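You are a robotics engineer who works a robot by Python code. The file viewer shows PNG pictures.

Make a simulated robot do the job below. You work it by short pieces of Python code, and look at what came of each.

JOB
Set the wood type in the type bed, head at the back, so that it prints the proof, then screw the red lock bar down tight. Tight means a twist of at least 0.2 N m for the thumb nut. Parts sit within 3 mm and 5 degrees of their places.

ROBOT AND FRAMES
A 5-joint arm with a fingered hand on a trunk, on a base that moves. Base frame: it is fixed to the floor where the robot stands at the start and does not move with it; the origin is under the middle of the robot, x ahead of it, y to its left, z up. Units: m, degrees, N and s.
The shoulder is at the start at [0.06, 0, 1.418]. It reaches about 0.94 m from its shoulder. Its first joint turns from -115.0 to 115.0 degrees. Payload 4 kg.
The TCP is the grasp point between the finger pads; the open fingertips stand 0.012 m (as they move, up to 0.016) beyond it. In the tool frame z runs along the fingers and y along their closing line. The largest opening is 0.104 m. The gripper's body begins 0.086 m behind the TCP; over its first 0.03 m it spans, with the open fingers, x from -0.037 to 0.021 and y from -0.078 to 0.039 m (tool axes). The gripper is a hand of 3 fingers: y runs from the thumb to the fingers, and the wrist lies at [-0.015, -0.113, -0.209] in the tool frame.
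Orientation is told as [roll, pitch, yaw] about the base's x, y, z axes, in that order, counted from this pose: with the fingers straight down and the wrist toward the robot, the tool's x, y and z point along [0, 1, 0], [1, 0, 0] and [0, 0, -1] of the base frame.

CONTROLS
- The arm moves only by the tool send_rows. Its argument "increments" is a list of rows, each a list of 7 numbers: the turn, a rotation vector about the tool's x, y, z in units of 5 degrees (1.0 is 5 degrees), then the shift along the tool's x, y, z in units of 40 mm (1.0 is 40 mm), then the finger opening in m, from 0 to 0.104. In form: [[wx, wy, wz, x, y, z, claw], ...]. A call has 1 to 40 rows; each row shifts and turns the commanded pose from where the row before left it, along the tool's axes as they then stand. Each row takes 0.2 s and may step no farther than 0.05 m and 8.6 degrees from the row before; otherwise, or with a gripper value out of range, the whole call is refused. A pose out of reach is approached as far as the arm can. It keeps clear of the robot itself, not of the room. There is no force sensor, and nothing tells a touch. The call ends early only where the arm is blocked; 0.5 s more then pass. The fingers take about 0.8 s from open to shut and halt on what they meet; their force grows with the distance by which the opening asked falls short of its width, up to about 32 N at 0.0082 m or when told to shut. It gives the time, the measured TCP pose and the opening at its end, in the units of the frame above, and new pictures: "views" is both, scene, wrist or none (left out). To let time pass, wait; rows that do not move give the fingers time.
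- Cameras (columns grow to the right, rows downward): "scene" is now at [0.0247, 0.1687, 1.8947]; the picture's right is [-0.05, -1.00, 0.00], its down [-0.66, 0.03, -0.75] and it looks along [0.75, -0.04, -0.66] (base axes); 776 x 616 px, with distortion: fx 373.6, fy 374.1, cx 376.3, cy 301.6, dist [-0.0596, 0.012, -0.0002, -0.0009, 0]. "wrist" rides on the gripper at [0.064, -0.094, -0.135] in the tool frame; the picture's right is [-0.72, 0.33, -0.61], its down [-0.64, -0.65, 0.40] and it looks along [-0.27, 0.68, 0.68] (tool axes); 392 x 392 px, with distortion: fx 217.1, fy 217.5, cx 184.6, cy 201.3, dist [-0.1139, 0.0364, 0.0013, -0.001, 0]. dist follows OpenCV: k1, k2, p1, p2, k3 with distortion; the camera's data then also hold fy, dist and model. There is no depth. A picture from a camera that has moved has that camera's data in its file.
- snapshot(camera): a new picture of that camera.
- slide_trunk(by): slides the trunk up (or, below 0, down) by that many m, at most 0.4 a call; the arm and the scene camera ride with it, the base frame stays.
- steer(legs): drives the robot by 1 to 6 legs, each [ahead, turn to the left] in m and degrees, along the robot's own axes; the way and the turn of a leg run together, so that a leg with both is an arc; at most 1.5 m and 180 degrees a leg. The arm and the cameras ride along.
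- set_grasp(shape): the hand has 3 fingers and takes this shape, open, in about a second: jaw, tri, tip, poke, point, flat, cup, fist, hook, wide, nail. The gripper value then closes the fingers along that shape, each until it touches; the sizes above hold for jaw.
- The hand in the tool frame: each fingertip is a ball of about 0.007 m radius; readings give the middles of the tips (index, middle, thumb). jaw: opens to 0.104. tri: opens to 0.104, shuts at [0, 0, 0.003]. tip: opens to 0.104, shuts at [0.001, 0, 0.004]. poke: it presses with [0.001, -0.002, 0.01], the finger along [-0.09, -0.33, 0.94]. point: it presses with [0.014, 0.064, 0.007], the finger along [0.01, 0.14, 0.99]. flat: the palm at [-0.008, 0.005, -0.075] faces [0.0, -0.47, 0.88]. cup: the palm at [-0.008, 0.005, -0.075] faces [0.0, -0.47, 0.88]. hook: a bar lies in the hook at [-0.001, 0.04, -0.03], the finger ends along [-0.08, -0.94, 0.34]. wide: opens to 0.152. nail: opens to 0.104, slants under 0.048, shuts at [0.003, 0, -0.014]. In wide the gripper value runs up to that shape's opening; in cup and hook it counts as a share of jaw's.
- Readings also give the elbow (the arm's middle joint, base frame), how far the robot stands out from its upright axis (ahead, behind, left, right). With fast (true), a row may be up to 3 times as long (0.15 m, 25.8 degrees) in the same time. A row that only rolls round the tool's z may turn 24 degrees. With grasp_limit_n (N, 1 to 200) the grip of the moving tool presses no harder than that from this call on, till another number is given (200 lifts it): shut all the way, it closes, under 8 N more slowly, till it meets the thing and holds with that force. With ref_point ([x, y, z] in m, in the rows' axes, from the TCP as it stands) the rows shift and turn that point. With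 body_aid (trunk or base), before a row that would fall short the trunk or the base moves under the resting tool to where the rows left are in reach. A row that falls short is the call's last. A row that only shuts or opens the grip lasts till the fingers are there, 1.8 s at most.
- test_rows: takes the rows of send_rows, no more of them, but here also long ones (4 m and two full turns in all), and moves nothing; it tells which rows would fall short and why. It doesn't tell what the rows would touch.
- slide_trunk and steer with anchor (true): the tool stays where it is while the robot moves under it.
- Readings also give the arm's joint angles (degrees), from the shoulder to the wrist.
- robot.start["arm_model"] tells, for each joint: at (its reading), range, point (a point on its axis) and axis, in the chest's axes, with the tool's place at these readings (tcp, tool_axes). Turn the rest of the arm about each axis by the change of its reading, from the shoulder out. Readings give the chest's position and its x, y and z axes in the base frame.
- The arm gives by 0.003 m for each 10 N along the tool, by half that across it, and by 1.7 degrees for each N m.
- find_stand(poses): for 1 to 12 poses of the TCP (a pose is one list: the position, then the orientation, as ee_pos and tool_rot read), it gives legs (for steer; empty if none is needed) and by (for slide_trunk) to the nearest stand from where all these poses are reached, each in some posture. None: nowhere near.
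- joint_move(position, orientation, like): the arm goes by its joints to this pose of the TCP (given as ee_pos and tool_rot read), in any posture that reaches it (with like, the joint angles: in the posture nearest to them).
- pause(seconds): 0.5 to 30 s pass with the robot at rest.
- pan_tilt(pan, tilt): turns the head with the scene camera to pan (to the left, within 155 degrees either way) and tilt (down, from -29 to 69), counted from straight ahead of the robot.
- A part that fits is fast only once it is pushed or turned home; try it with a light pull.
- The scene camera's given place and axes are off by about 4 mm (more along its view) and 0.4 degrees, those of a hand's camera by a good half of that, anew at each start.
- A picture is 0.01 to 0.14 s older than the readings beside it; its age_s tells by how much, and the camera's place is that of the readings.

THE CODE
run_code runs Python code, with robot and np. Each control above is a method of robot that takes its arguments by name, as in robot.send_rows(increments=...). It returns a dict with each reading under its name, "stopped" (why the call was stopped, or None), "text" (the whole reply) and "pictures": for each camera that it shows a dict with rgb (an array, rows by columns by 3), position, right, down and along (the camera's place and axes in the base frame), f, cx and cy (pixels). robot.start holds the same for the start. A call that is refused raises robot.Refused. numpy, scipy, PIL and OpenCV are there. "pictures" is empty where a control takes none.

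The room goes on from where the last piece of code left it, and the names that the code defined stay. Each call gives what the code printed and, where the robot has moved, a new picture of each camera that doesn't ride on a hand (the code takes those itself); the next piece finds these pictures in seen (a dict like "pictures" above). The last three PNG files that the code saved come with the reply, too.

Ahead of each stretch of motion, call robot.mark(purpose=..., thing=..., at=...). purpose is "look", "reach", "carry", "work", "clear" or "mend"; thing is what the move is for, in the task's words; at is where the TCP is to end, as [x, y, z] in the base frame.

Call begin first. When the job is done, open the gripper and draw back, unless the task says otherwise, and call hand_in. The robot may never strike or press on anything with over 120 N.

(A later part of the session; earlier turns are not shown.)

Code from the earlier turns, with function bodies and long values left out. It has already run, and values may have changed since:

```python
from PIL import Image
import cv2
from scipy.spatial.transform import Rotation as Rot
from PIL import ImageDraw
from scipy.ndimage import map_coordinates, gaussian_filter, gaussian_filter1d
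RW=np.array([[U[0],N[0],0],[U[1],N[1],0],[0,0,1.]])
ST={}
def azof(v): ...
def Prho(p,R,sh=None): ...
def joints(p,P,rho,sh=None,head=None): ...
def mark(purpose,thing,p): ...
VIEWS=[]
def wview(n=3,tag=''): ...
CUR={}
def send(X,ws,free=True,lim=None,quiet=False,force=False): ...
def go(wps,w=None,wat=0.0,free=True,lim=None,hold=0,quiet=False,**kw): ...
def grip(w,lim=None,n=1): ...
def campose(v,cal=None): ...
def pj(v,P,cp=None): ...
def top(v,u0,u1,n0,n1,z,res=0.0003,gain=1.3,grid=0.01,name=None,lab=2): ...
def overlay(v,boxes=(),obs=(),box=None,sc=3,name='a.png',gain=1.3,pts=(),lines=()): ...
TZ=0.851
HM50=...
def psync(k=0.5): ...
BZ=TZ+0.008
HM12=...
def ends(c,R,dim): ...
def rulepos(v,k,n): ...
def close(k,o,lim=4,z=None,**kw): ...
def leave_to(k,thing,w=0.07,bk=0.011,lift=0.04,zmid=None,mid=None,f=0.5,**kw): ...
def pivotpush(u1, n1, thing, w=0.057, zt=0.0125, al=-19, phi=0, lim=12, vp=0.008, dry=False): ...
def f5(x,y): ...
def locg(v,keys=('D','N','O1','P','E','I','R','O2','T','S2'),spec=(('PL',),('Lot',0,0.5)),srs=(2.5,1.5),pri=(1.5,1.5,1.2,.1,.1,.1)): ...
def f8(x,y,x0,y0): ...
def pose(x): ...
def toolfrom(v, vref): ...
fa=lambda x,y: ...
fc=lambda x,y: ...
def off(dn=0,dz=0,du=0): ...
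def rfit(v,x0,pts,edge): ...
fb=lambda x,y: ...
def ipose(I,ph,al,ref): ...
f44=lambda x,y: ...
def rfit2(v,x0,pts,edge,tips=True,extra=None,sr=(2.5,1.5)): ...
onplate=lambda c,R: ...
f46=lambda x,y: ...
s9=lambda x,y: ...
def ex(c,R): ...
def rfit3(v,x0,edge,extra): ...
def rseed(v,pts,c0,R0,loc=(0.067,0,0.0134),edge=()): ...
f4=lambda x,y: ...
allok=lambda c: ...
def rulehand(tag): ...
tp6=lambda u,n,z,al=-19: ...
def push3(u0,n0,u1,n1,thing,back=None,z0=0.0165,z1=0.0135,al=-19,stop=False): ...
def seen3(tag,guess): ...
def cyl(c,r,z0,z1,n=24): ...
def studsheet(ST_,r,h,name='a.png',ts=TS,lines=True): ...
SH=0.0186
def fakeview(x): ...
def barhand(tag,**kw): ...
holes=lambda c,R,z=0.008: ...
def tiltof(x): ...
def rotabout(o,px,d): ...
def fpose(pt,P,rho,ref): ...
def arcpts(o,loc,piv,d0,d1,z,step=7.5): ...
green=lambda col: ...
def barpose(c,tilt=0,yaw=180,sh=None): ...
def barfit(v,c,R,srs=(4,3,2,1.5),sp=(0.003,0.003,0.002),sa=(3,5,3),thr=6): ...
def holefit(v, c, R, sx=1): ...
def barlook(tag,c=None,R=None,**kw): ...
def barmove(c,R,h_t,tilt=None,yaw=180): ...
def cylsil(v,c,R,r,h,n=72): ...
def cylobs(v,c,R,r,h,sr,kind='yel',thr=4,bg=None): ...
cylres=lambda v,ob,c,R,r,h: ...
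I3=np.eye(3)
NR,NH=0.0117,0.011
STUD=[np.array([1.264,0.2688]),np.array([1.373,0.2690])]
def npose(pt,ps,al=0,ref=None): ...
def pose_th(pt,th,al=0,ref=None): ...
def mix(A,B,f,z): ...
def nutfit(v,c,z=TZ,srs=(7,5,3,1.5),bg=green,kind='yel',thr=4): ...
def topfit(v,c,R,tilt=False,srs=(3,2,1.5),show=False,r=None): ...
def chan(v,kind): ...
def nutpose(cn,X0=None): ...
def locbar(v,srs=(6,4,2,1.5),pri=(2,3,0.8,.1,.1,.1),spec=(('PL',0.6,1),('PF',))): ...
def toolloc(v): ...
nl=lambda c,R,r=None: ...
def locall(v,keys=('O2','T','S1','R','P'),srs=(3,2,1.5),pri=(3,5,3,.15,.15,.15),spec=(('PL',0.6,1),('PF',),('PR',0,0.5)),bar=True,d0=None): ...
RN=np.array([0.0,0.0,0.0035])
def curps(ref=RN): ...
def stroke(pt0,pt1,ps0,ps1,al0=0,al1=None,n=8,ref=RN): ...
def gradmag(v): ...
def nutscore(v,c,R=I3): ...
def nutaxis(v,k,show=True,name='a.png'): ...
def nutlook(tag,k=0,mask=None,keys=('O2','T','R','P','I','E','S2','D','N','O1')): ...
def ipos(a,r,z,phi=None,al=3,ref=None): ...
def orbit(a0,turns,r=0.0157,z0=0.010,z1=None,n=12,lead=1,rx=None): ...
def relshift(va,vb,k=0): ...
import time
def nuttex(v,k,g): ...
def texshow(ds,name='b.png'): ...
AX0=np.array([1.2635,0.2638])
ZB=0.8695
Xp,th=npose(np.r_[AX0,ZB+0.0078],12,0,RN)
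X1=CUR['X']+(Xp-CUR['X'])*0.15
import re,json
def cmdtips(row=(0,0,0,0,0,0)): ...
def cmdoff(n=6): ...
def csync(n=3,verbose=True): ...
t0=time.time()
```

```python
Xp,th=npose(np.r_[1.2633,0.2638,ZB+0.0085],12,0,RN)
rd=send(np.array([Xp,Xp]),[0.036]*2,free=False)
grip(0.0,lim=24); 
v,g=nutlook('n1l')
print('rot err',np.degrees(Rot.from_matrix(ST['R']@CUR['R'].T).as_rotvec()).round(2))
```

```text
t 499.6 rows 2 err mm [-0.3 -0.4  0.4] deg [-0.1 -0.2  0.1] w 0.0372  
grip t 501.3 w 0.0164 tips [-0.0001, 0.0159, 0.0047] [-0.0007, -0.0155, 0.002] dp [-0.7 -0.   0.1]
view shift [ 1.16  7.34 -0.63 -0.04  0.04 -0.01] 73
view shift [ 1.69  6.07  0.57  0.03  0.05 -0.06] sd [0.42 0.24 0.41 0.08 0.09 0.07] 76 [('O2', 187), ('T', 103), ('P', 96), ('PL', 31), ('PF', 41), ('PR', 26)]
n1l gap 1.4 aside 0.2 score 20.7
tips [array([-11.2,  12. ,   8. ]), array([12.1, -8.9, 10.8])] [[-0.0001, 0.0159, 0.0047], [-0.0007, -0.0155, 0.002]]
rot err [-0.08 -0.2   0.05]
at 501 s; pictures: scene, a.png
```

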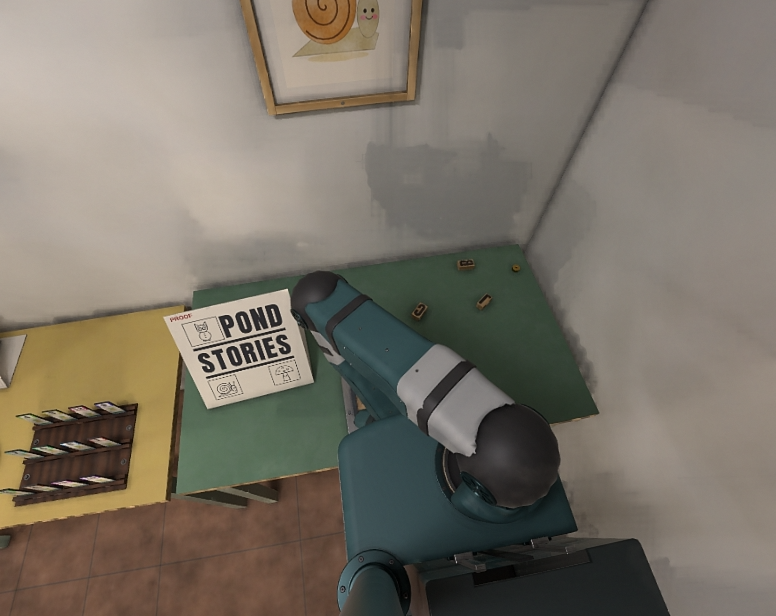

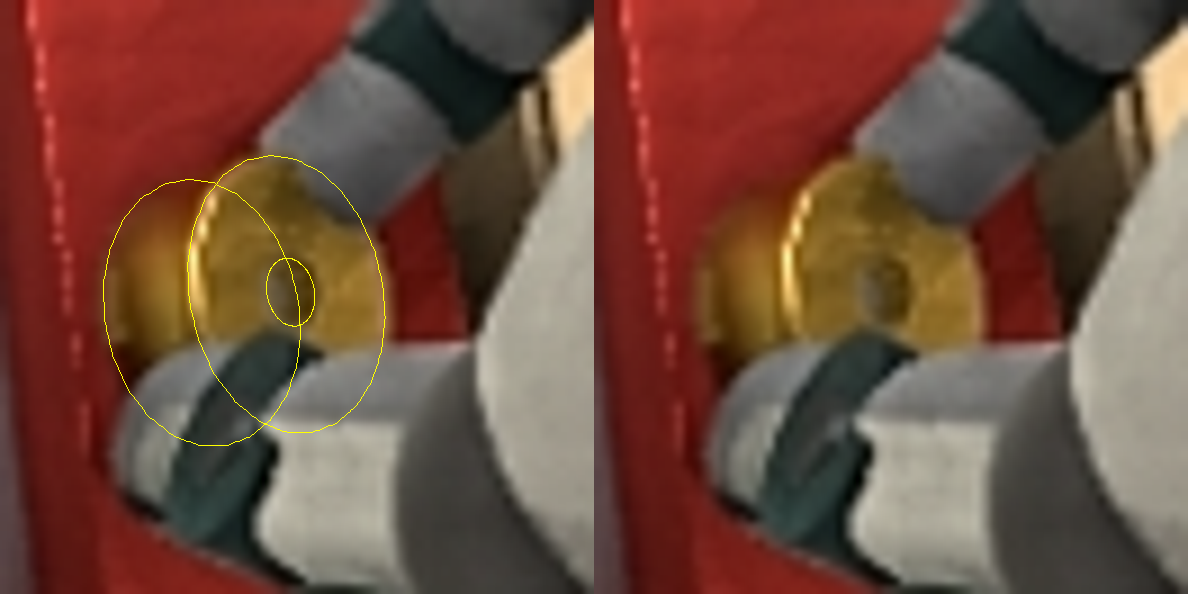

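```python
mark('work','thumb nut',CUR['X'])
def twiststep(d,dz=0,om=6):
    pt,ps,al=curps(); rd=go(stroke(pt,pt+[0,0,dz],ps,ps-d,al,n=4),om=om,blend=0.0005,free=False)
    print('   tips',(ST['tips'][[0,2]]*1e3).round(1).tolist(),'rot err',np.degrees(Rot.from_matrix(ST['R']@CUR['R'].T).as_rotvec()).round(2),'roll',rd['joint angles'][-1],'cmd %.1f'%CUR['X'][4])
twiststep(16,-0.0007); va=wview(1,'n1m')
twiststep(16); vb=wview(1,'n1n')
o=Image.new('RGB',(3*420,420))
for i,vv in enumerate((v,va,vb)): o.paste(overlay(vv,box=(140,205,210,275),sc=6,gain=1.6,name=None),(420*i,0))
o.save('a.png')
```

```text
t 502.8 rows 6 err mm [-0.9  0.7  1.1] deg [-0.1 -0.2  0.3] w 0.0158  
   tips [[-0.6, 15.4, 3.8], [-4.1, -15.3, 2.4]] rot err [-0.12 -0.18  0.3 ] roll 0.1 cmd 0.2
t 504.4 rows 6 err mm [-2.2  0.2  1.1] deg [0.3 0.1 0.4] w 0.0163  
   tips [[3.0, 15.8, 3.4], [-4.5, -14.3, 1.8]] rot err [0.27 0.14 0.4 ] roll 16.9 cmd 17.0
at 504 s; pictures: scene, a.png
```

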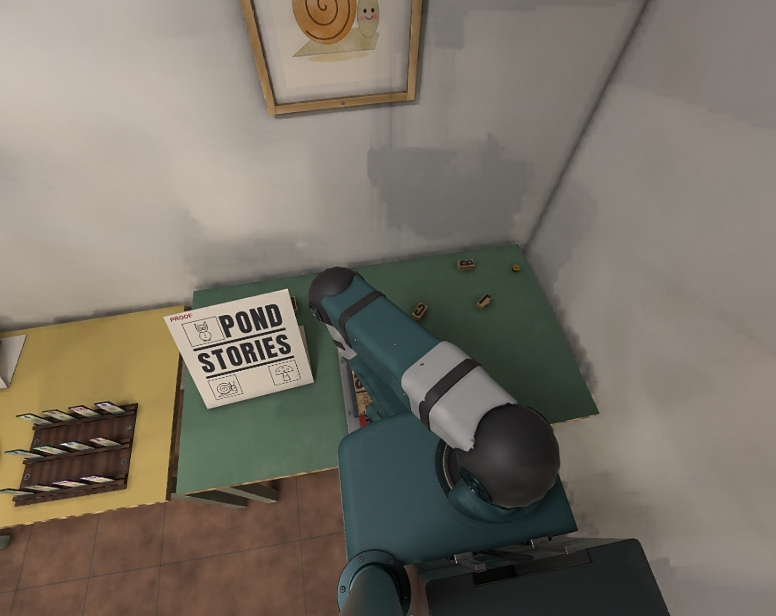

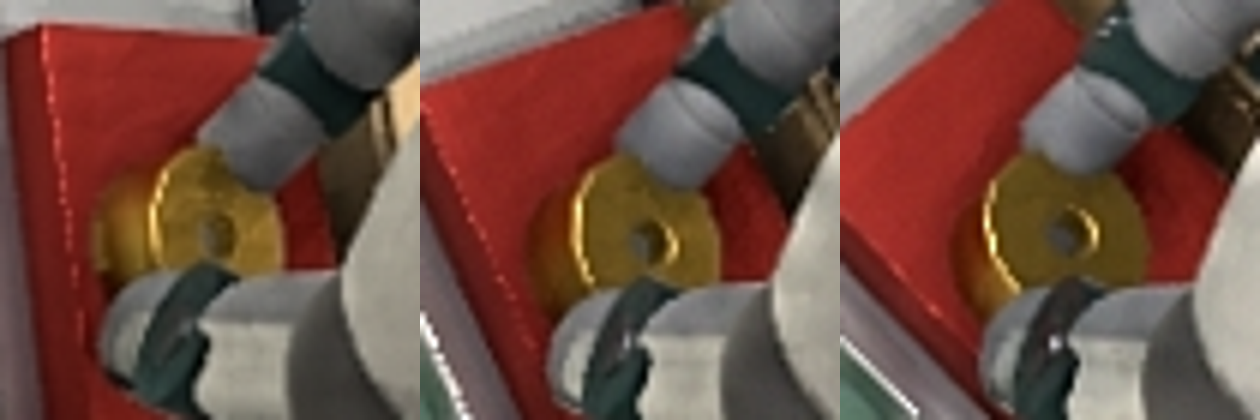

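```python
pt,ps,al=curps(); print(ps)
rd=go(stroke(pt,pt+[0.001,0,-0.0003],ps,ps-15,al,n=4),om=6,blend=0.0005,free=False,lim=200)
print('   tips',(ST['tips'][[0,2]]*1e3).round(1).tolist(),'rot err',np.degrees(Rot.from_matrix(ST['R']@CUR['R'].T).as_rotvec()).round(2),'roll',rd['joint angles'][-1],'cmd %.1f'%CUR['X'][4])
vc=wview(1,'n1o'); vd=wview(1,'n1o2')
o=Image.new('RGB',(3*420,420))
for i,vv in enumerate((vb,vc,vd)): o.paste(overlay(vv,box=(140,205,210,275),sc=6,gain=1.6,name=None),(420*i,0))
o.save('a.png')
```

```text
-19.993688101008587
t 505.8 rows 6 err mm [-3.6  0.1  1.5] deg [ 0.  -0.4  0.9] w 0.0148  
   tips [[2.4, 15.5, 4.5], [-3.7, -14.9, 2.6]] rot err [ 0.01 -0.41  0.88] roll 33.5 cmd 33.9
at 506 s; pictures: scene, a.png
```

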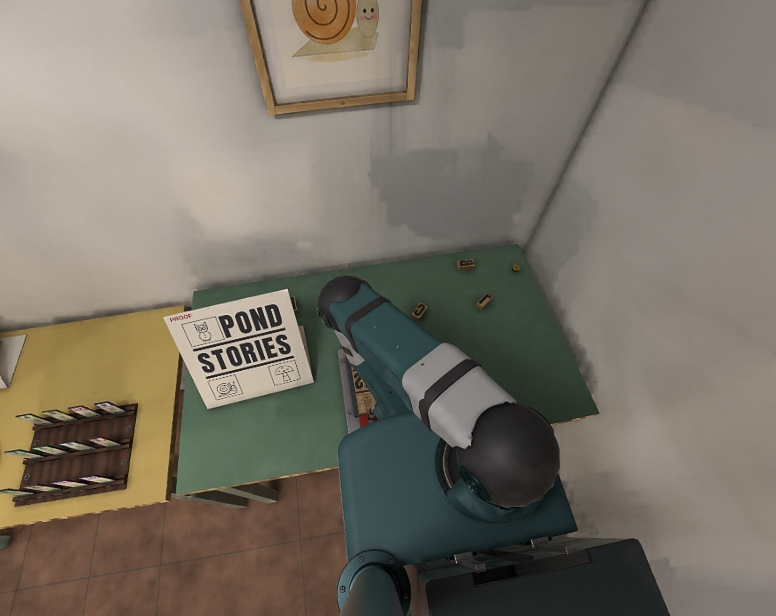

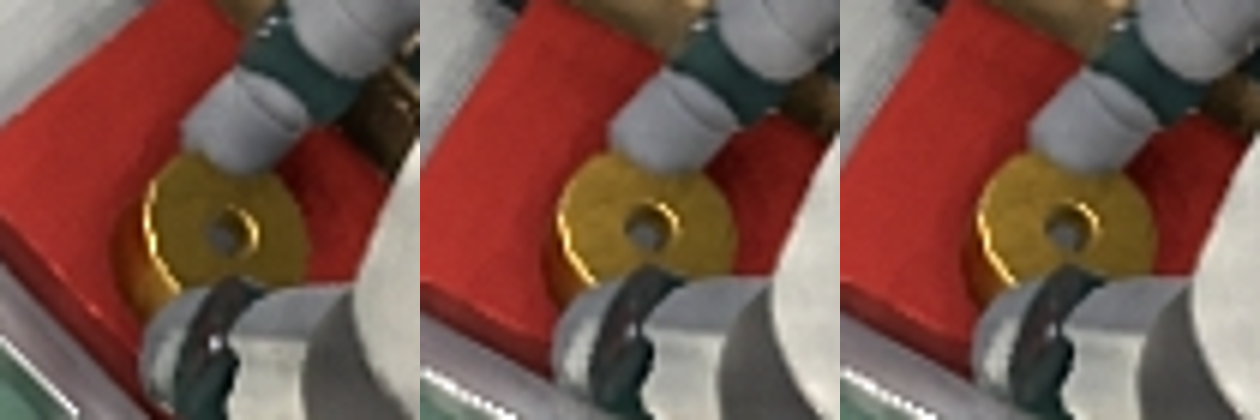

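```python
def polar(v,c,z,r0=0.0085,r1=0.015,na=360,nr=66):
    a=np.radians(np.arange(na)*360/na); r=np.linspace(r0,r1,nr); aa,rr=np.meshgrid(a,r)
    m=pj(v,np.stack([c[0]-rr*np.sin(aa),c[1]+rr*np.cos(aa),np.full_like(aa,z)],-1).reshape(-1,3)).reshape(*aa.shape,2).astype(np.float32)
    return cv2.remap(v['rgbf'].astype(np.float32),m[...,0],m[...,1],cv2.INTER_CUBIC),r
ims=[]
for i in (34,35,33):
    vv=VIEWS[i]; vv.pop('d',None); x_,_=nutfit(vv,[1.3196,0.669]); c2,_,p_,_=topfit(vv,np.r_[x_,TZ],I3)
    ims.append(top(vv,c2[0]-0.016,c2[0]+0.016,c2[1]-0.016,c2[1]+0.016,TZ+NH,res=0.00008,grid=0,gain=1.6))
tags=('n1j','n1k','n1l','n1m','n1n','n1o'); byt={x['tag']:x for x in VIEWS if x.get('tag')}
for t in tags:
    vv=byt[t]
    if 'd' not in vv: vv['mask']=HM12; locbar(vv)
    g=nutaxis(vv,0,show=False)
    ims.append(top(vv,STUD[0][0]-0.016,STUD[0][0]+0.016,STUD[0][1]-0.016,STUD[0][1]+0.016,BZ+0.0085+g/1e3+NH,res=0.00008,grid=0,gain=1.6))
o=Image.new('RGB',(1200,1200))
for i,im in enumerate(ims): o.paste(im,(400*(i%3),400*(i//3)))
o.save('a.png')
```

```text
nut [1.3198 0.6703] 81 res 0.19
nut [1.3214 0.6719] 62 res 0.34
nut [1.3205 0.6709] 76 res 0.38
n1j gap 1.2 aside 0.0 score 28.5
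n1k gap 1.4 aside 0.2 score 32.2
n1l gap 1.4 aside 0.2 score 20.7
view shift [ 0.25  4.67 -0.63 -0.03  0.03 -0.  ] 118
n1m gap 1.6 aside 0.2 score 21.8
view shift [ 1.89  4.54 -0.74 -0.02  0.   -0.05] 162
n1n gap 1.1 aside 0.2 score 20.9
view shift [ 1.63  4.58 -0.89 -0.02 -0.02  0.04] 98
n1o gap 2.2 aside -0.3 score 21.3
at 506 s; pictures: a.png
```

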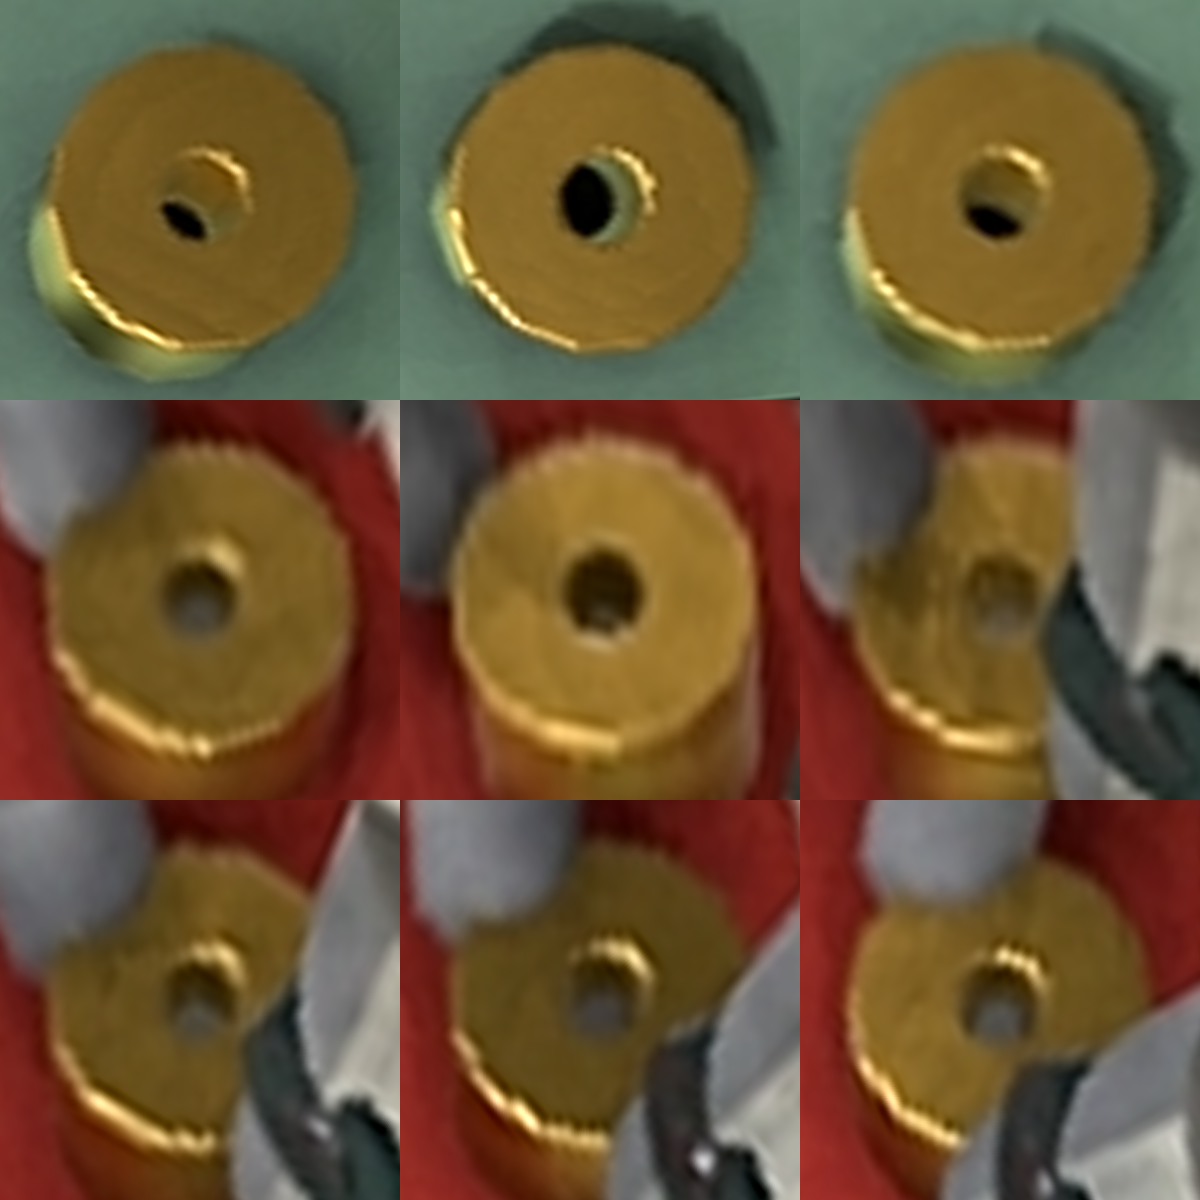

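```python
def rimprof(v,c,z,sign=1):
    P_,r=polar(v,c,z,0.0098,0.0146,nr=49); f=np.log(P_+20); ch=f[...,1]-0.0*f[...,2]
    g=-np.gradient(gaussian_filter1d(P_[...,1]-P_[...,2]*0.5,2,axis=0),axis=0); g=np.maximum(g,0)**3
    rr=(g*r[:,None]).sum(0)/(g.sum(0)+1e-9); st=g.max(0)**(1/3); return rr,st
def phase(v,c,z,arcs,ms=(14,)):
    rr,st=rimprof(v,c,z); a=np.arange(360.); ok=np.zeros(360,bool)
    for a0,a1 in arcs: ok[np.arange(a0,a1)%360]=True
    ok&=st>0.35; d=rr-gaussian_filter1d(rr*ok,11,mode='wrap')/np.maximum(gaussian_filter1d(ok*1.0,11,mode='wrap'),1e-3); out=[]
    for m in ms:
        A=np.c_[np.cos(np.radians(m*a)),np.sin(np.radians(m*a))][ok]; co=np.linalg.lstsq(A,np.clip(d[ok],-4e-4,4e-4),rcond=None)[0]; out.append((m,round(float(np.hypot(*co))*1e3,3),round(float(np.degrees(np.arctan2(co[1],co[0]))/m%(360/m)),1)))
    return out
for i in (34,35,33):
    vv=VIEWS[i]; x_,_=nutfit(vv,[1.3196,0.669]); c2,_,p_,_=topfit(vv,np.r_[x_,TZ],I3); print(phase(vv,c2,TZ+NH,[(0,360)],ms=(12,13,14,15,16,18)))
arcs={'n1j':[(90,375)],'n1k':[(80,390)],'n1l':[(95,190)],'n1m':[(85,185),(325,365)],'n1n':[(85,180),(300,360)],'n1o':[(55,165),(270,340)]}
for t in tags:
    vv=byt[t]; g=nutaxis(vv,0,show=False); print('   ',phase(vv,STUD[0],BZ+0.0085+g/1e3+NH,arcs[t]))
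```

```text
nut [1.3198 0.6703] 81 res 0.19
[(12, 0.05, 26.0), (13, 0.015, 13.3), (14, 0.089, 18.0), (15, 0.043, 13.9), (16, 0.038, 0.2), (18, 0.011, 15.9)]
nut [1.3214 0.6719] 62 res 0.34
[(12, 0.021, 26.8), (13, 0.04, 3.3), (14, 0.106, 16.2), (15, 0.021, 13.8), (16, 0.018, 21.2), (18, 0.013, 9.5)]
nut [1.3205 0.6709] 76 res 0.38
[(12, 0.052, 21.2), (13, 0.041, 3.9), (14, 0.059, 17.9), (15, 0.028, 16.8), (16, 0.029, 5.1), (18, 0.005, 1.9)]
n1j gap 1.2 aside 0.0 score 28.5
    [(14, 0.108, 5.8)]
n1k gap 1.4 aside 0.2 score 32.2
    [(14, 0.063, 5.7)]
n1l gap 1.4 aside 0.2 score 20.7
    [(14, 0.047, 7.2)]
n1m gap 1.6 aside 0.2 score 21.8
    [(14, 0.101, 5.2)]
n1n gap 1.1 aside 0.2 score 20.9
    [(14, 0.085, 2.4)]
n1o gap 2.2 aside -0.3 score 21.3
    [(14, 0.081, 11.0)]
at 506 s; pictures: none, as the robot has not moved
```

```python
csync(2)
rd=send(np.array([CUR['X']]*2),[0.038]*2,free=False)
print('   tips',(ST['tips'][[0,2]]*1e3).round(1).tolist(),'rot err',np.degrees(Rot.from_matrix(ST['R']@CUR['R'].T).as_rotvec()).round(2),'roll',rd['joint angles'][-1],'cmd %.1f'%CUR['X'][4])
v,g=nutlook('n1p',mask=HM50)
print(phase(v,STUD[0],BZ+0.0085+g/1e3+NH,[(40,335)]),phase(v,STUD[0],BZ+0.0085+g/1e3+NH,[(40,180)]),phase(v,STUD[0],BZ+0.0085+g/1e3+NH,[(180,335)]))
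o=Image.new('RGB',(1200,400))
for i,(vv,gg) in enumerate(((byt['n1j'],1.2),(byt['n1k'],1.4),(v,g))): o.paste(top(vv,STUD[0][0]-0.016,STUD[0][0]+0.016,STUD[0][1]-0.016,STUD[0][1]+0.016,BZ+0.0085+gg/1e3+NH,res=0.00008,grid=0,gain=1.6),(400*i,0))
o.save('b.png')
```

```text
n 24 res 0.8 mm cmd-meas [ 4.1  0.5 -0.8] [-0.04  0.4  -0.95] cmd-mine [0.5 0.6 0.7] [-0.03 -0.01 -0.07]
t 506.7 rows 2 err mm [ 0.3 -0.1  0.8] deg [-0.1 -0.3  0.1] w 0.0398  
   tips [[0.7, 28.3, 3.7], [-2.4, -27.5, 3.0]] rot err [-0.09 -0.25  0.14] roll 33.7 cmd 33.8
view shift [-0.23  4.11 -1.24 -0.03 -0.01  0.07] 102
view shift [-0.4   4.6  -1.44 -0.14 -0.03  0.03] sd [0.39 0.23 0.37 0.08 0.1  0.05] 101 [('E', 108), ('S2', 165), ('D', 185), ('N', 177), ('PL', 44), ('PF', 43)]
n1p gap 1.8 aside 0.1 score 30.9
tips [array([-0.3, 28. ,  7.2]), array([  3.6, -27.7,   6.9])] [[0.0007, 0.0283, 0.0037], [-0.0024, -0.0275, 0.003]]
[(14, 0.076, 10.9)] [(14, 0.12, 11.9)] [(14, 0.045, 8.7)]
at 507 s; pictures: scene, a.png, b.png
```

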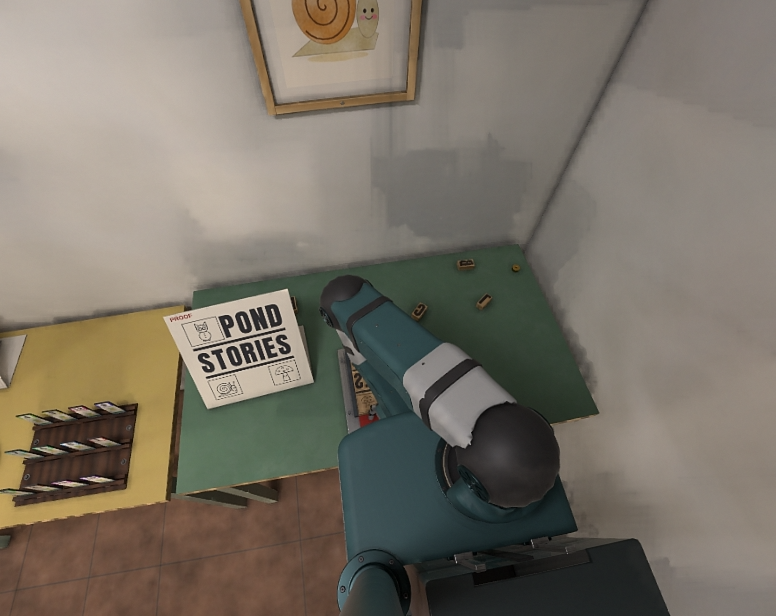

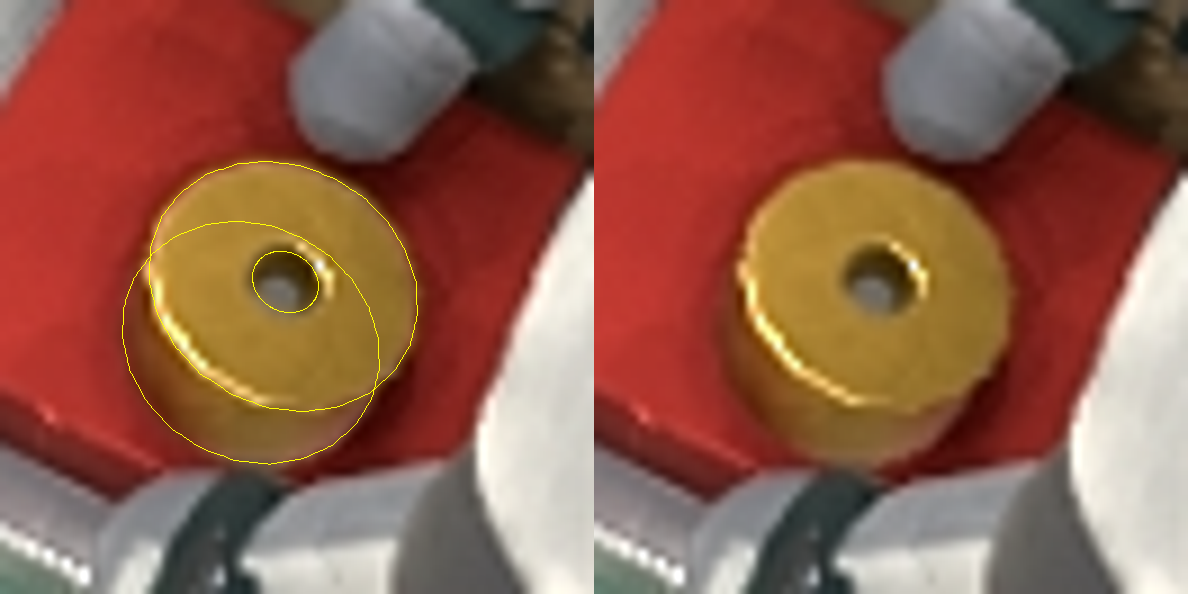

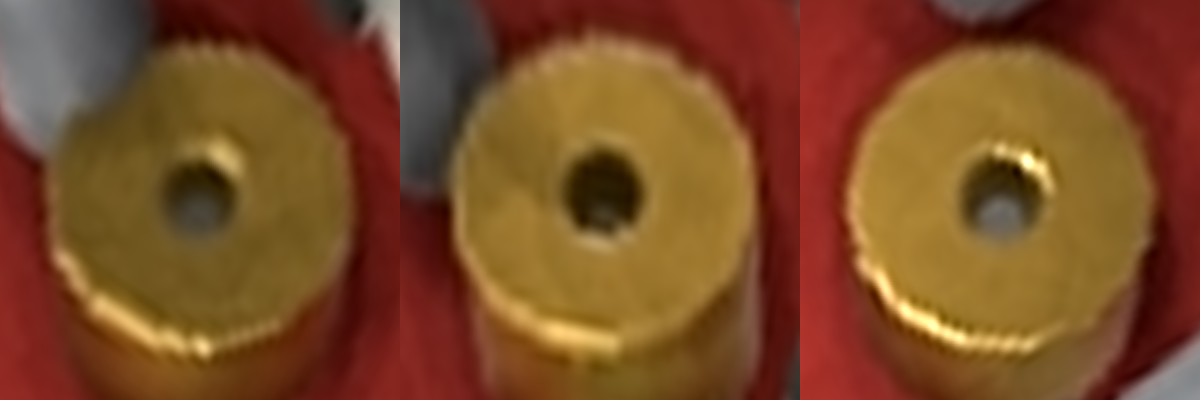

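```python
pt,ps,al=curps(); print(pt,ps)
P1=np.r_[1.2633,0.2634,ZB+0.0082]
rd=go(stroke(pt,P1,ps,14,al,-2,n=6),om=8.2,blend=0.0005,free=False)
v,g=nutlook('n1r',mask=HM50); print(phase(v,STUD[0],BZ+0.0085+g/1e3+NH,[(90,390)]))
print('roll',rd['joint angles'],'cmd',joints(CUR['X'][:3],*CUR['X'][3:])[0].round(1))
```

```text
[1.2648 0.2644 0.8777] -34.91146103828558
t 509.1 rows 10 err mm [0.1 1.1 1.4] deg [-0.  -0.1 -0. ] w 0.0386  
view shift [ 0.33  5.67 -1.18 -0.08  0.1  -0.06] 77
view shift [ 0.65  4.91 -0.47 -0.    0.05 -0.02] sd [0.42 0.25 0.41 0.08 0.09 0.08] 69 [('O2', 187), ('T', 108), ('R', 102), ('P', 91), ('PL', 27), ('PF', 41), ('PR', 22)]
n1r gap 1.6 aside 0.3 score 31.7
tips [array([-21.7,  18.3,   9.9]), array([ 20.7, -16.7,   9. ])] [[0.0005, 0.028, 0.0035], [-0.0002, -0.027, 0.0027]]
[(14, 0.082, 12.4)]
roll [-37.1, 94.4, 0.0, 132.5, 0.0, -87.4, -18.6] cmd [-36.9  94.6 132.5 -87.7 -18.4]
at 509 s; pictures: scene, a.png
```

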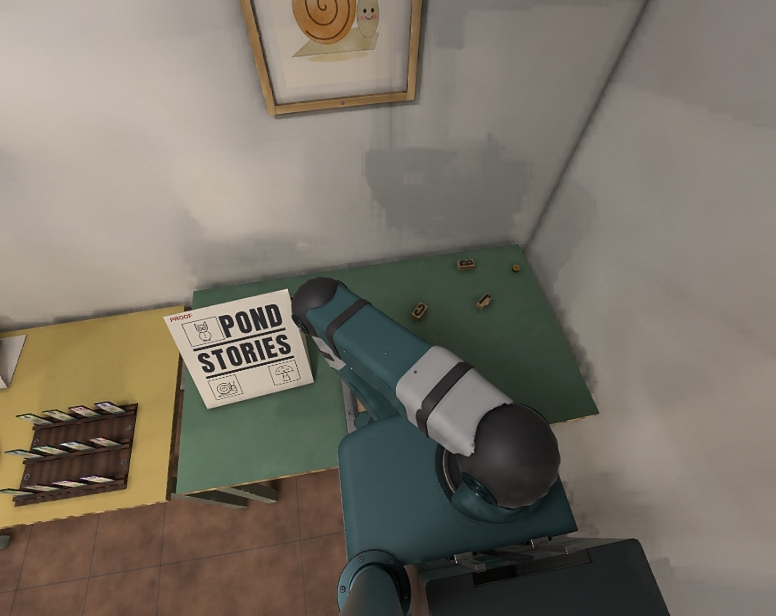

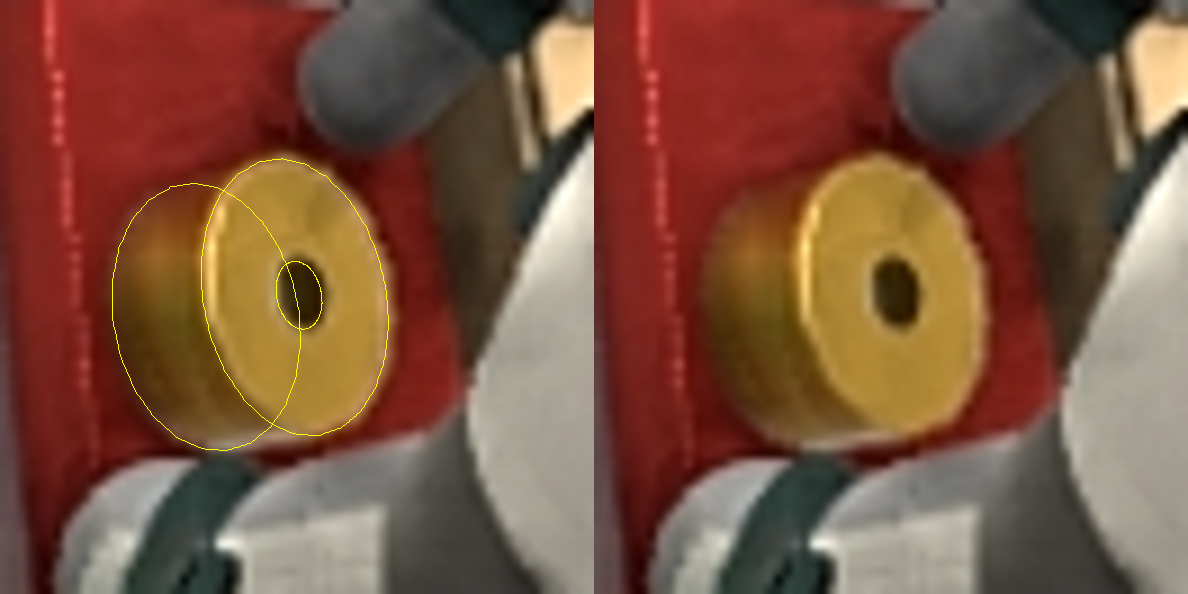

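```python
def report(rd):
    j=np.array(rd['joint angles'])[[0,1,3,5,6]]; print('   tips',(ST['tips'][[0,2]]*1e3).round(1).tolist(),'dJ',(j-joints(CUR['X'][:3],*CUR['X'][3:])[0]).round(1))
def nutphase(tag,k=0,gfix=None):
    v=wview(1,tag); v['mask']=HM12; locbar(v); g=nutaxis(v,k,show=False); ph=azof(ST['R'][:,1])
    a=int(ph); out=phase(v,STUD[k],BZ+0.0085+g/1e3+NH,[(a+55,a+145),(a+285,a+335)]); print('   phase',out); return v,g
rd=grip(0.0,lim=200); report(rd); L=[nutphase('n1s0')]
for i in range(3):
    pt,ps,al=curps(); rd=go(stroke(pt,pt+[0,0,-0.0003],ps,ps-14,al,n=4),om=6,blend=0.0005,free=False); report(rd); L.append(nutphase('n1s%d'%(i+1)))
o=Image.new('RGB',(1280,320))
for i,(vv,gg) in enumerate(L): o.paste(top(vv,STUD[0][0]-0.016,STUD[0][0]+0.016,STUD[0][1]-0.016,STUD[0][1]+0.016,BZ+0.0085+gg/1e3+NH,res=0.0001,grid=0,gain=1.6),(320*i,0))
o.save('b.png')
```

```text
grip t 510.6 w 0.0182 tips [0.0002, 0.0155, 0.0046] [0.0012, -0.0145, 0.0035] dp [-1.  -0.9 -0.9]
   tips [[0.2, 15.5, 4.6], [1.2, -14.5, 3.5]] dJ [-0.4 -0.1 -0.2  0.5  0. ]
view shift [ 0.2   7.71 -0.54 -0.04  0.05 -0.  ] 76
n1s0 gap 1.0 aside -0.2 score 21.1
   phase [(14, 0.167, 17.1)]
t 512.0 rows 5 err mm [-1.8 -1.7 -0.9] deg [ 0.  -0.   0.5] w 0.0157  
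   tips [[1.5, 14.5, 3.0], [-1.9, -13.8, 2.1]] dJ [-1.   0.2 -0.2  0.1  0.2]
view shift [-0.06  6.5  -0.86 -0.05  0.09 -0.04] 107
n1s1 gap 0.7 aside -0.3 score 18.9
   phase [(14, 0.115, 7.4)]
t 513.3 rows 5 err mm [-4.1 -1.7 -0.9] deg [ 0.1 -0.2  1.6] w 0.0164  
   tips [[2.4, 11.4, 2.7], [-4.6, -14.0, 2.1]] dJ [-1.9 -0.2  0.   0.3  0.1]
view shift [ 0.8   5.15 -0.16 -0.01 -0.01  0.02] 142
n1s2 gap 1.2 aside 0.1 score 20.3
   phase [(14, 0.116, 10.6)]
t 514.8 rows 6 err mm [-5.4 -2.1 -0.3] deg [-0.3 -0.4  2.1] w 0.0157  
   tips [[4.0, 10.9, 2.8], [-9.2, -13.5, 0.3]] dJ [-2.4 -0.5  0.   0.8 -0. ]
view shift [ 0.06  5.34 -0.23 -0.03 -0.01  0.03] 131
n1s3 gap 1.8 aside -0.2 score 19.7
   phase [(14, 0.073, 3.8)]
at 515 s; pictures: scene, b.png
```

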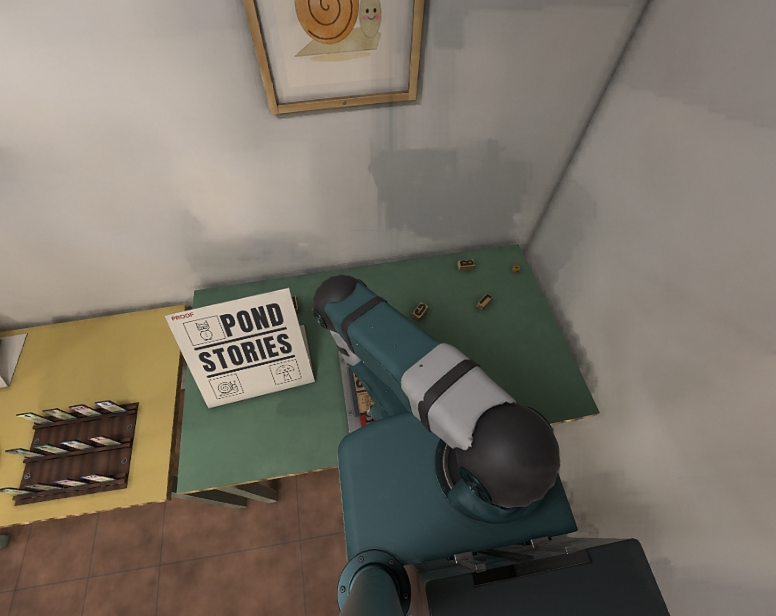

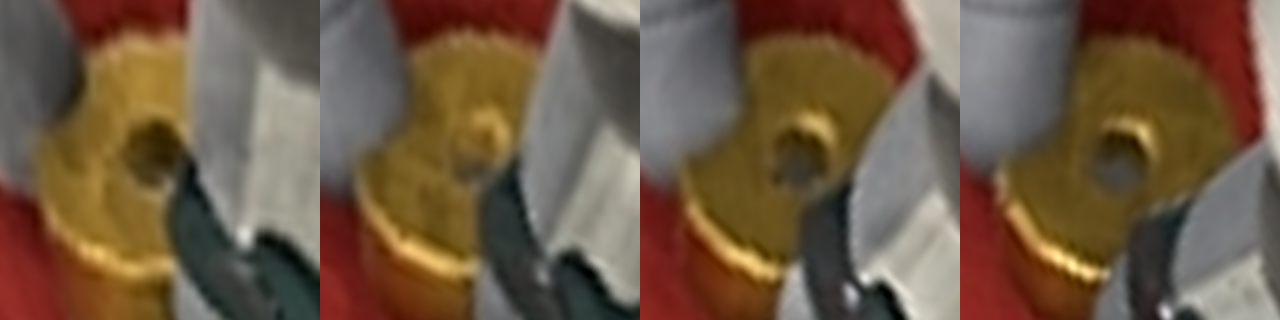

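```python
mark('clear','thumb nut',CUR['X'])
rd=send(np.array([CUR['X']]*2),[0.040]*2,free=False); report(rd)
v,g=nutlook('n1t',mask=HM50); print(phase(v,STUD[0],BZ+0.0085+g/1e3+NH,[(50,345)]))
csync(2)
overlay(v,sc=2.5,name='c.png')
```

```text
t 516.6 rows 2 err mm [-0.2 -0.1 -1.1] deg [-0.1 -0.1  0.1] w 0.0403  
   tips [[0.3, 27.8, 3.8], [0.0, -28.3, 3.3]] dJ [-0.3  0.  -0.   0.1  0.1]
view shift [ 0.05  5.38 -0.41 -0.03  0.03 -0.04] 142
view shift [-0.05  5.47 -0.37 -0.01  0.06 -0.18] sd [0.39 0.23 0.32 0.08 0.09 0.06] 140 [('S2', 147), ('D', 184), ('PL', 42), ('PF', 44)]
n1t gap 1.5 aside 0.2 score 31.0
tips [array([-5.1, 27.4,  6.4]), array([  3.2, -28.1,   5. ])] [[0.0003, 0.0278, 0.0038], [0.0, -0.0283, 0.0033]]
[(14, 0.023, 12.2)]
n 24 res 0.9 mm cmd-meas [-0.5  0.2  1. ] [ 0.14  0.14 -0.23] cmd-mine [-0.7  0.1 -0.2] [ 0.06  0.03 -0.13]
at 517 s; pictures: scene, a.png, c.png
```

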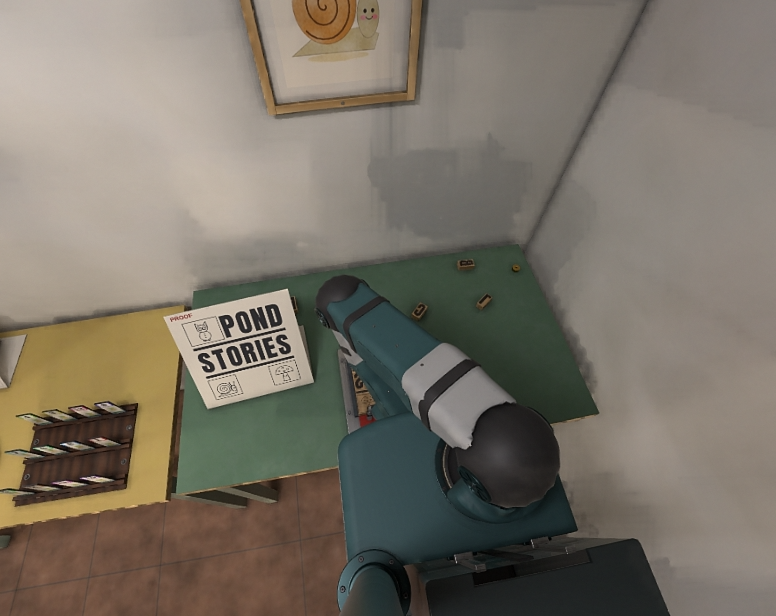

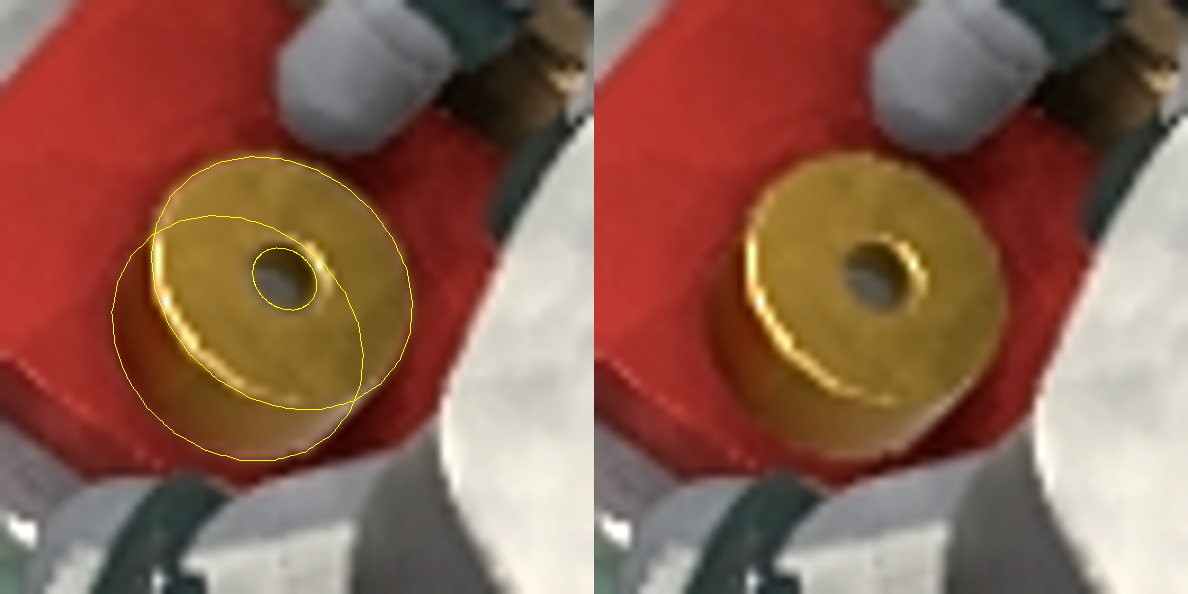

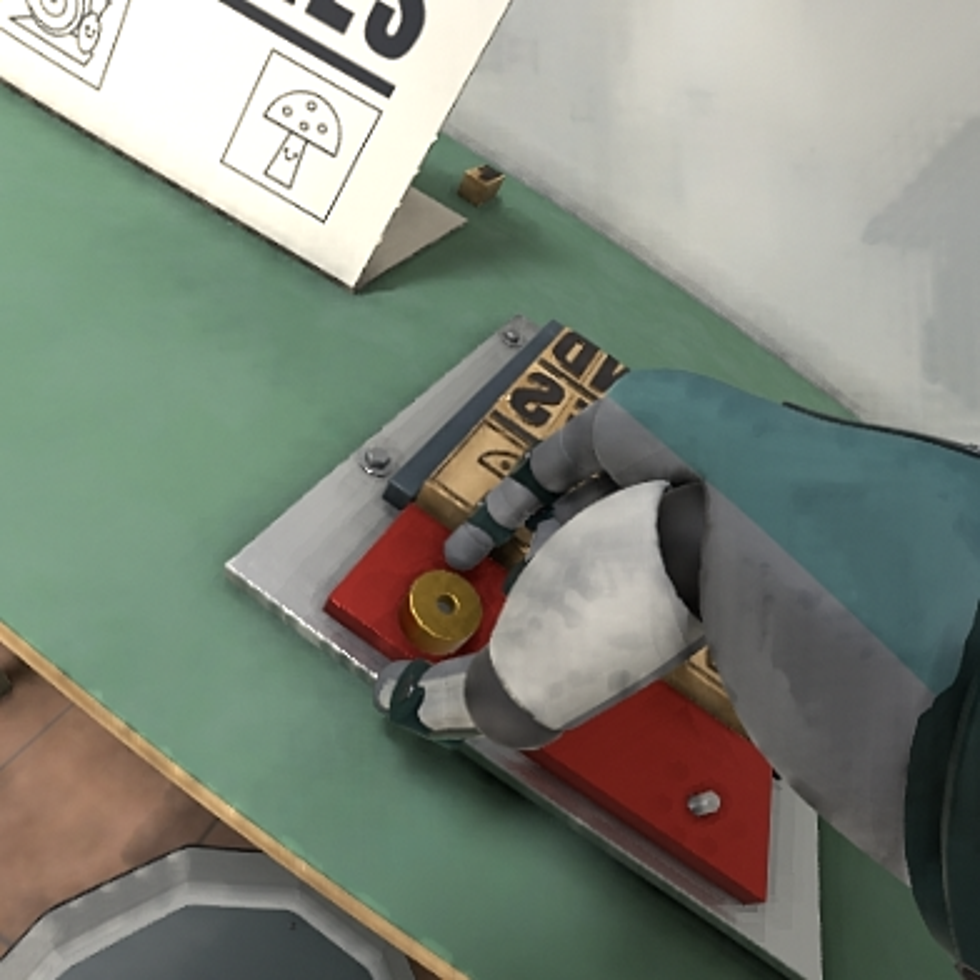

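```python
byt={x['tag']:x for x in VIEWS if x.get('tag')}
ims=[]
for t,k in (('bh7',0),('n1c',1),('n1e',1),('n1j',1),('n1t',1),('n1n',1),('n1s2',1),('n1q0',1)):
    vv=byt[t]; x_,y_=pj(vv,np.r_[STUD[k],BZ+0.013])[0]; x_,y_=round(x_),round(y_)
    L=cyl(STUD[k],0.0035,BZ+0.0085,BZ+0.0085)+cyl(STUD[k],0.003,BZ+SH,BZ+SH)
    im=overlay(vv,lines=L,box=(x_-15,y_-15,x_+15,y_+15),sc=10,gain=1.3,name=None); ImageDraw.Draw(im).text((2,2),t,fill='white'); ims.append(im)
for t,g_ in (('n1p',1.8),('n1t',1.5),('n1j',1.2),('n1n',1.1)):
    vv=byt[t]; im=top(vv,STUD[0][0]-0.0075,STUD[0][0]+0.0075,STUD[0][1]-0.0075,STUD[0][1]+0.0075,BZ+0.0085+g_/1e3+NH,res=0.00005,grid=0,gain=1.8); d_=campose(vv)[0]-np.r_[STUD[0],BZ+0.02]
    ImageDraw.Draw(im).text((2,2),'%s el %.0f az %.0f'%(t,np.degrees(np.arctan2(d_[2],np.hypot(*d_[:2]))),azof(-d_)),fill='white'); ims.append(im)
o=Image.new('RGB',(1200,900))
for i,im in enumerate(ims): o.paste(im,(300*(i%4),300*(i//4)))
o.save('a.png')
```

```text
at 517 s; pictures: a.png
```

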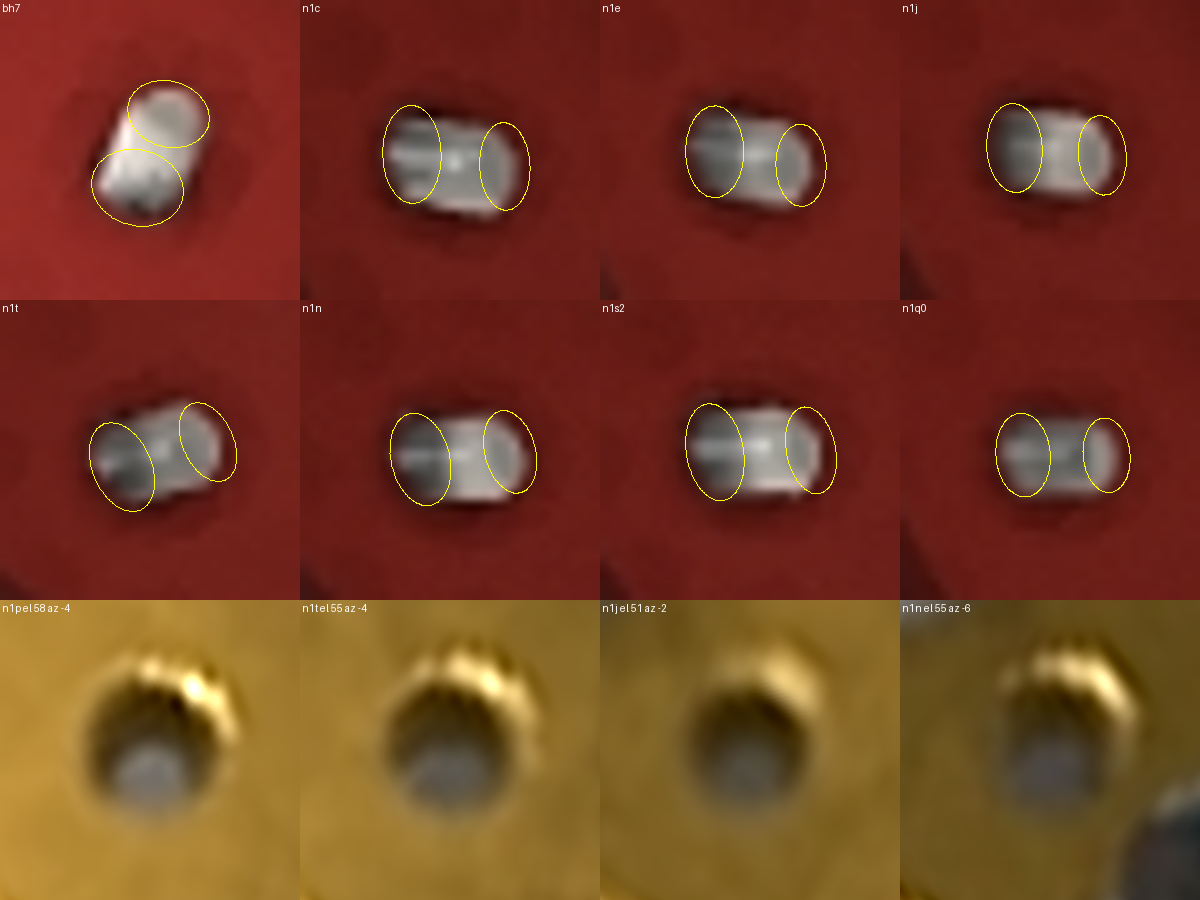

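```python
def phase2(v,k,g,arcs):
    """corner phase from the edge directions along the top rim (ccw azimuth mod 25.7)"""
    res=0.0001; im=np.asarray(top(v,STUD[k][0]-0.016,STUD[k][0]+0.016,STUD[k][1]-0.016,STUD[k][1]+0.016,BZ+0.0085+g/1e3+NH,res=res,grid=0,gain=1.0)).astype(np.float32)
    f=cv2.GaussianBlur(im[...,1],(0,0),5); gx=cv2.Sobel(f,cv2.CV_32F,1,0)/8; gy=-cv2.Sobel(f,cv2.CV_32F,0,1)/8
    yy,xx=np.mgrid[:im.shape[0],:im.shape[1]]; X=(xx+.5)*res-0.016; Y=0.016-(yy+.5)*res; r=np.hypot(X,Y); a=np.degrees(np.arctan2(-X,Y))%360
    gr=-(gx*X+gy*Y)/np.maximum(r,1e-6); gt=-(-gx*Y+gy*X)/np.maximum(r,1e-6); band=(r>0.0113)&(r<0.0132)&(gr>0)
    ai=a.astype(int)%360; num=np.bincount(ai[band],(gt*gr)[band],360); den=np.bincount(ai[band],(gr*gr)[band],360); s=num/np.maximum(den,1e-9)
    ok=np.zeros(360,bool)
    for a0,a1 in arcs: ok[np.arange(a0,a1)%360]=True
    w=ok*np.minimum(np.sqrt(den)/np.median(np.sqrt(den[ok])),1.2); s=np.clip(s-gaussian_filter1d(s*w,12,mode='wrap')/np.maximum(gaussian_filter1d(w,12,mode='wrap'),1e-3),-.2,.2)
    z=(w*s*np.exp(1j*np.radians(14*(np.arange(360)+.5)))).sum()/w.sum()*2
    return round(float(abs(z)),3),round(float((np.degrees(np.angle(z))-90)/14%(360/14)),1)
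o=Image.new('RGB',(1200,800))
for i,(t,g_,ar) in enumerate((('n1j',1.2,[(90,375)]),('n1k',1.4,[(80,390)]),('n1p',1.8,[(35,340)]),('n1r',1.6,[(85,395)]),('n1t',1.5,[(40,345)]))):
    vv=byt[t]; print(t,phase2(vv,0,g_,ar),phase2(vv,0,g_,[(ar[0][0],200)]),phase2(vv,0,g_,[(200,ar[0][1])]))
    o.paste(top(vv,STUD[0][0]-0.016,STUD[0][0]+0.016,STUD[0][1]-0.016,STUD[0][1]+0.016,BZ+0.0085+g_/1e3+NH,res=0.00008,grid=0,gain=1.7),(400*(i%3),400*(i//3)))
o.save('a.png')
```

```text
n1j (0.084, 6.9) (0.087, 8.2) (0.084, 5.9)
n1k (0.092, 6.4) (0.123, 5.6) (0.07, 7.4)
n1p (0.085, 11.9) (0.114, 12.0) (0.037, 11.9)
n1r (0.061, 11.0) (0.081, 8.7) (0.063, 13.6)
n1t (0.084, 11.2) (0.11, 11.3) (0.047, 11.8)
at 517 s; pictures: a.png
```

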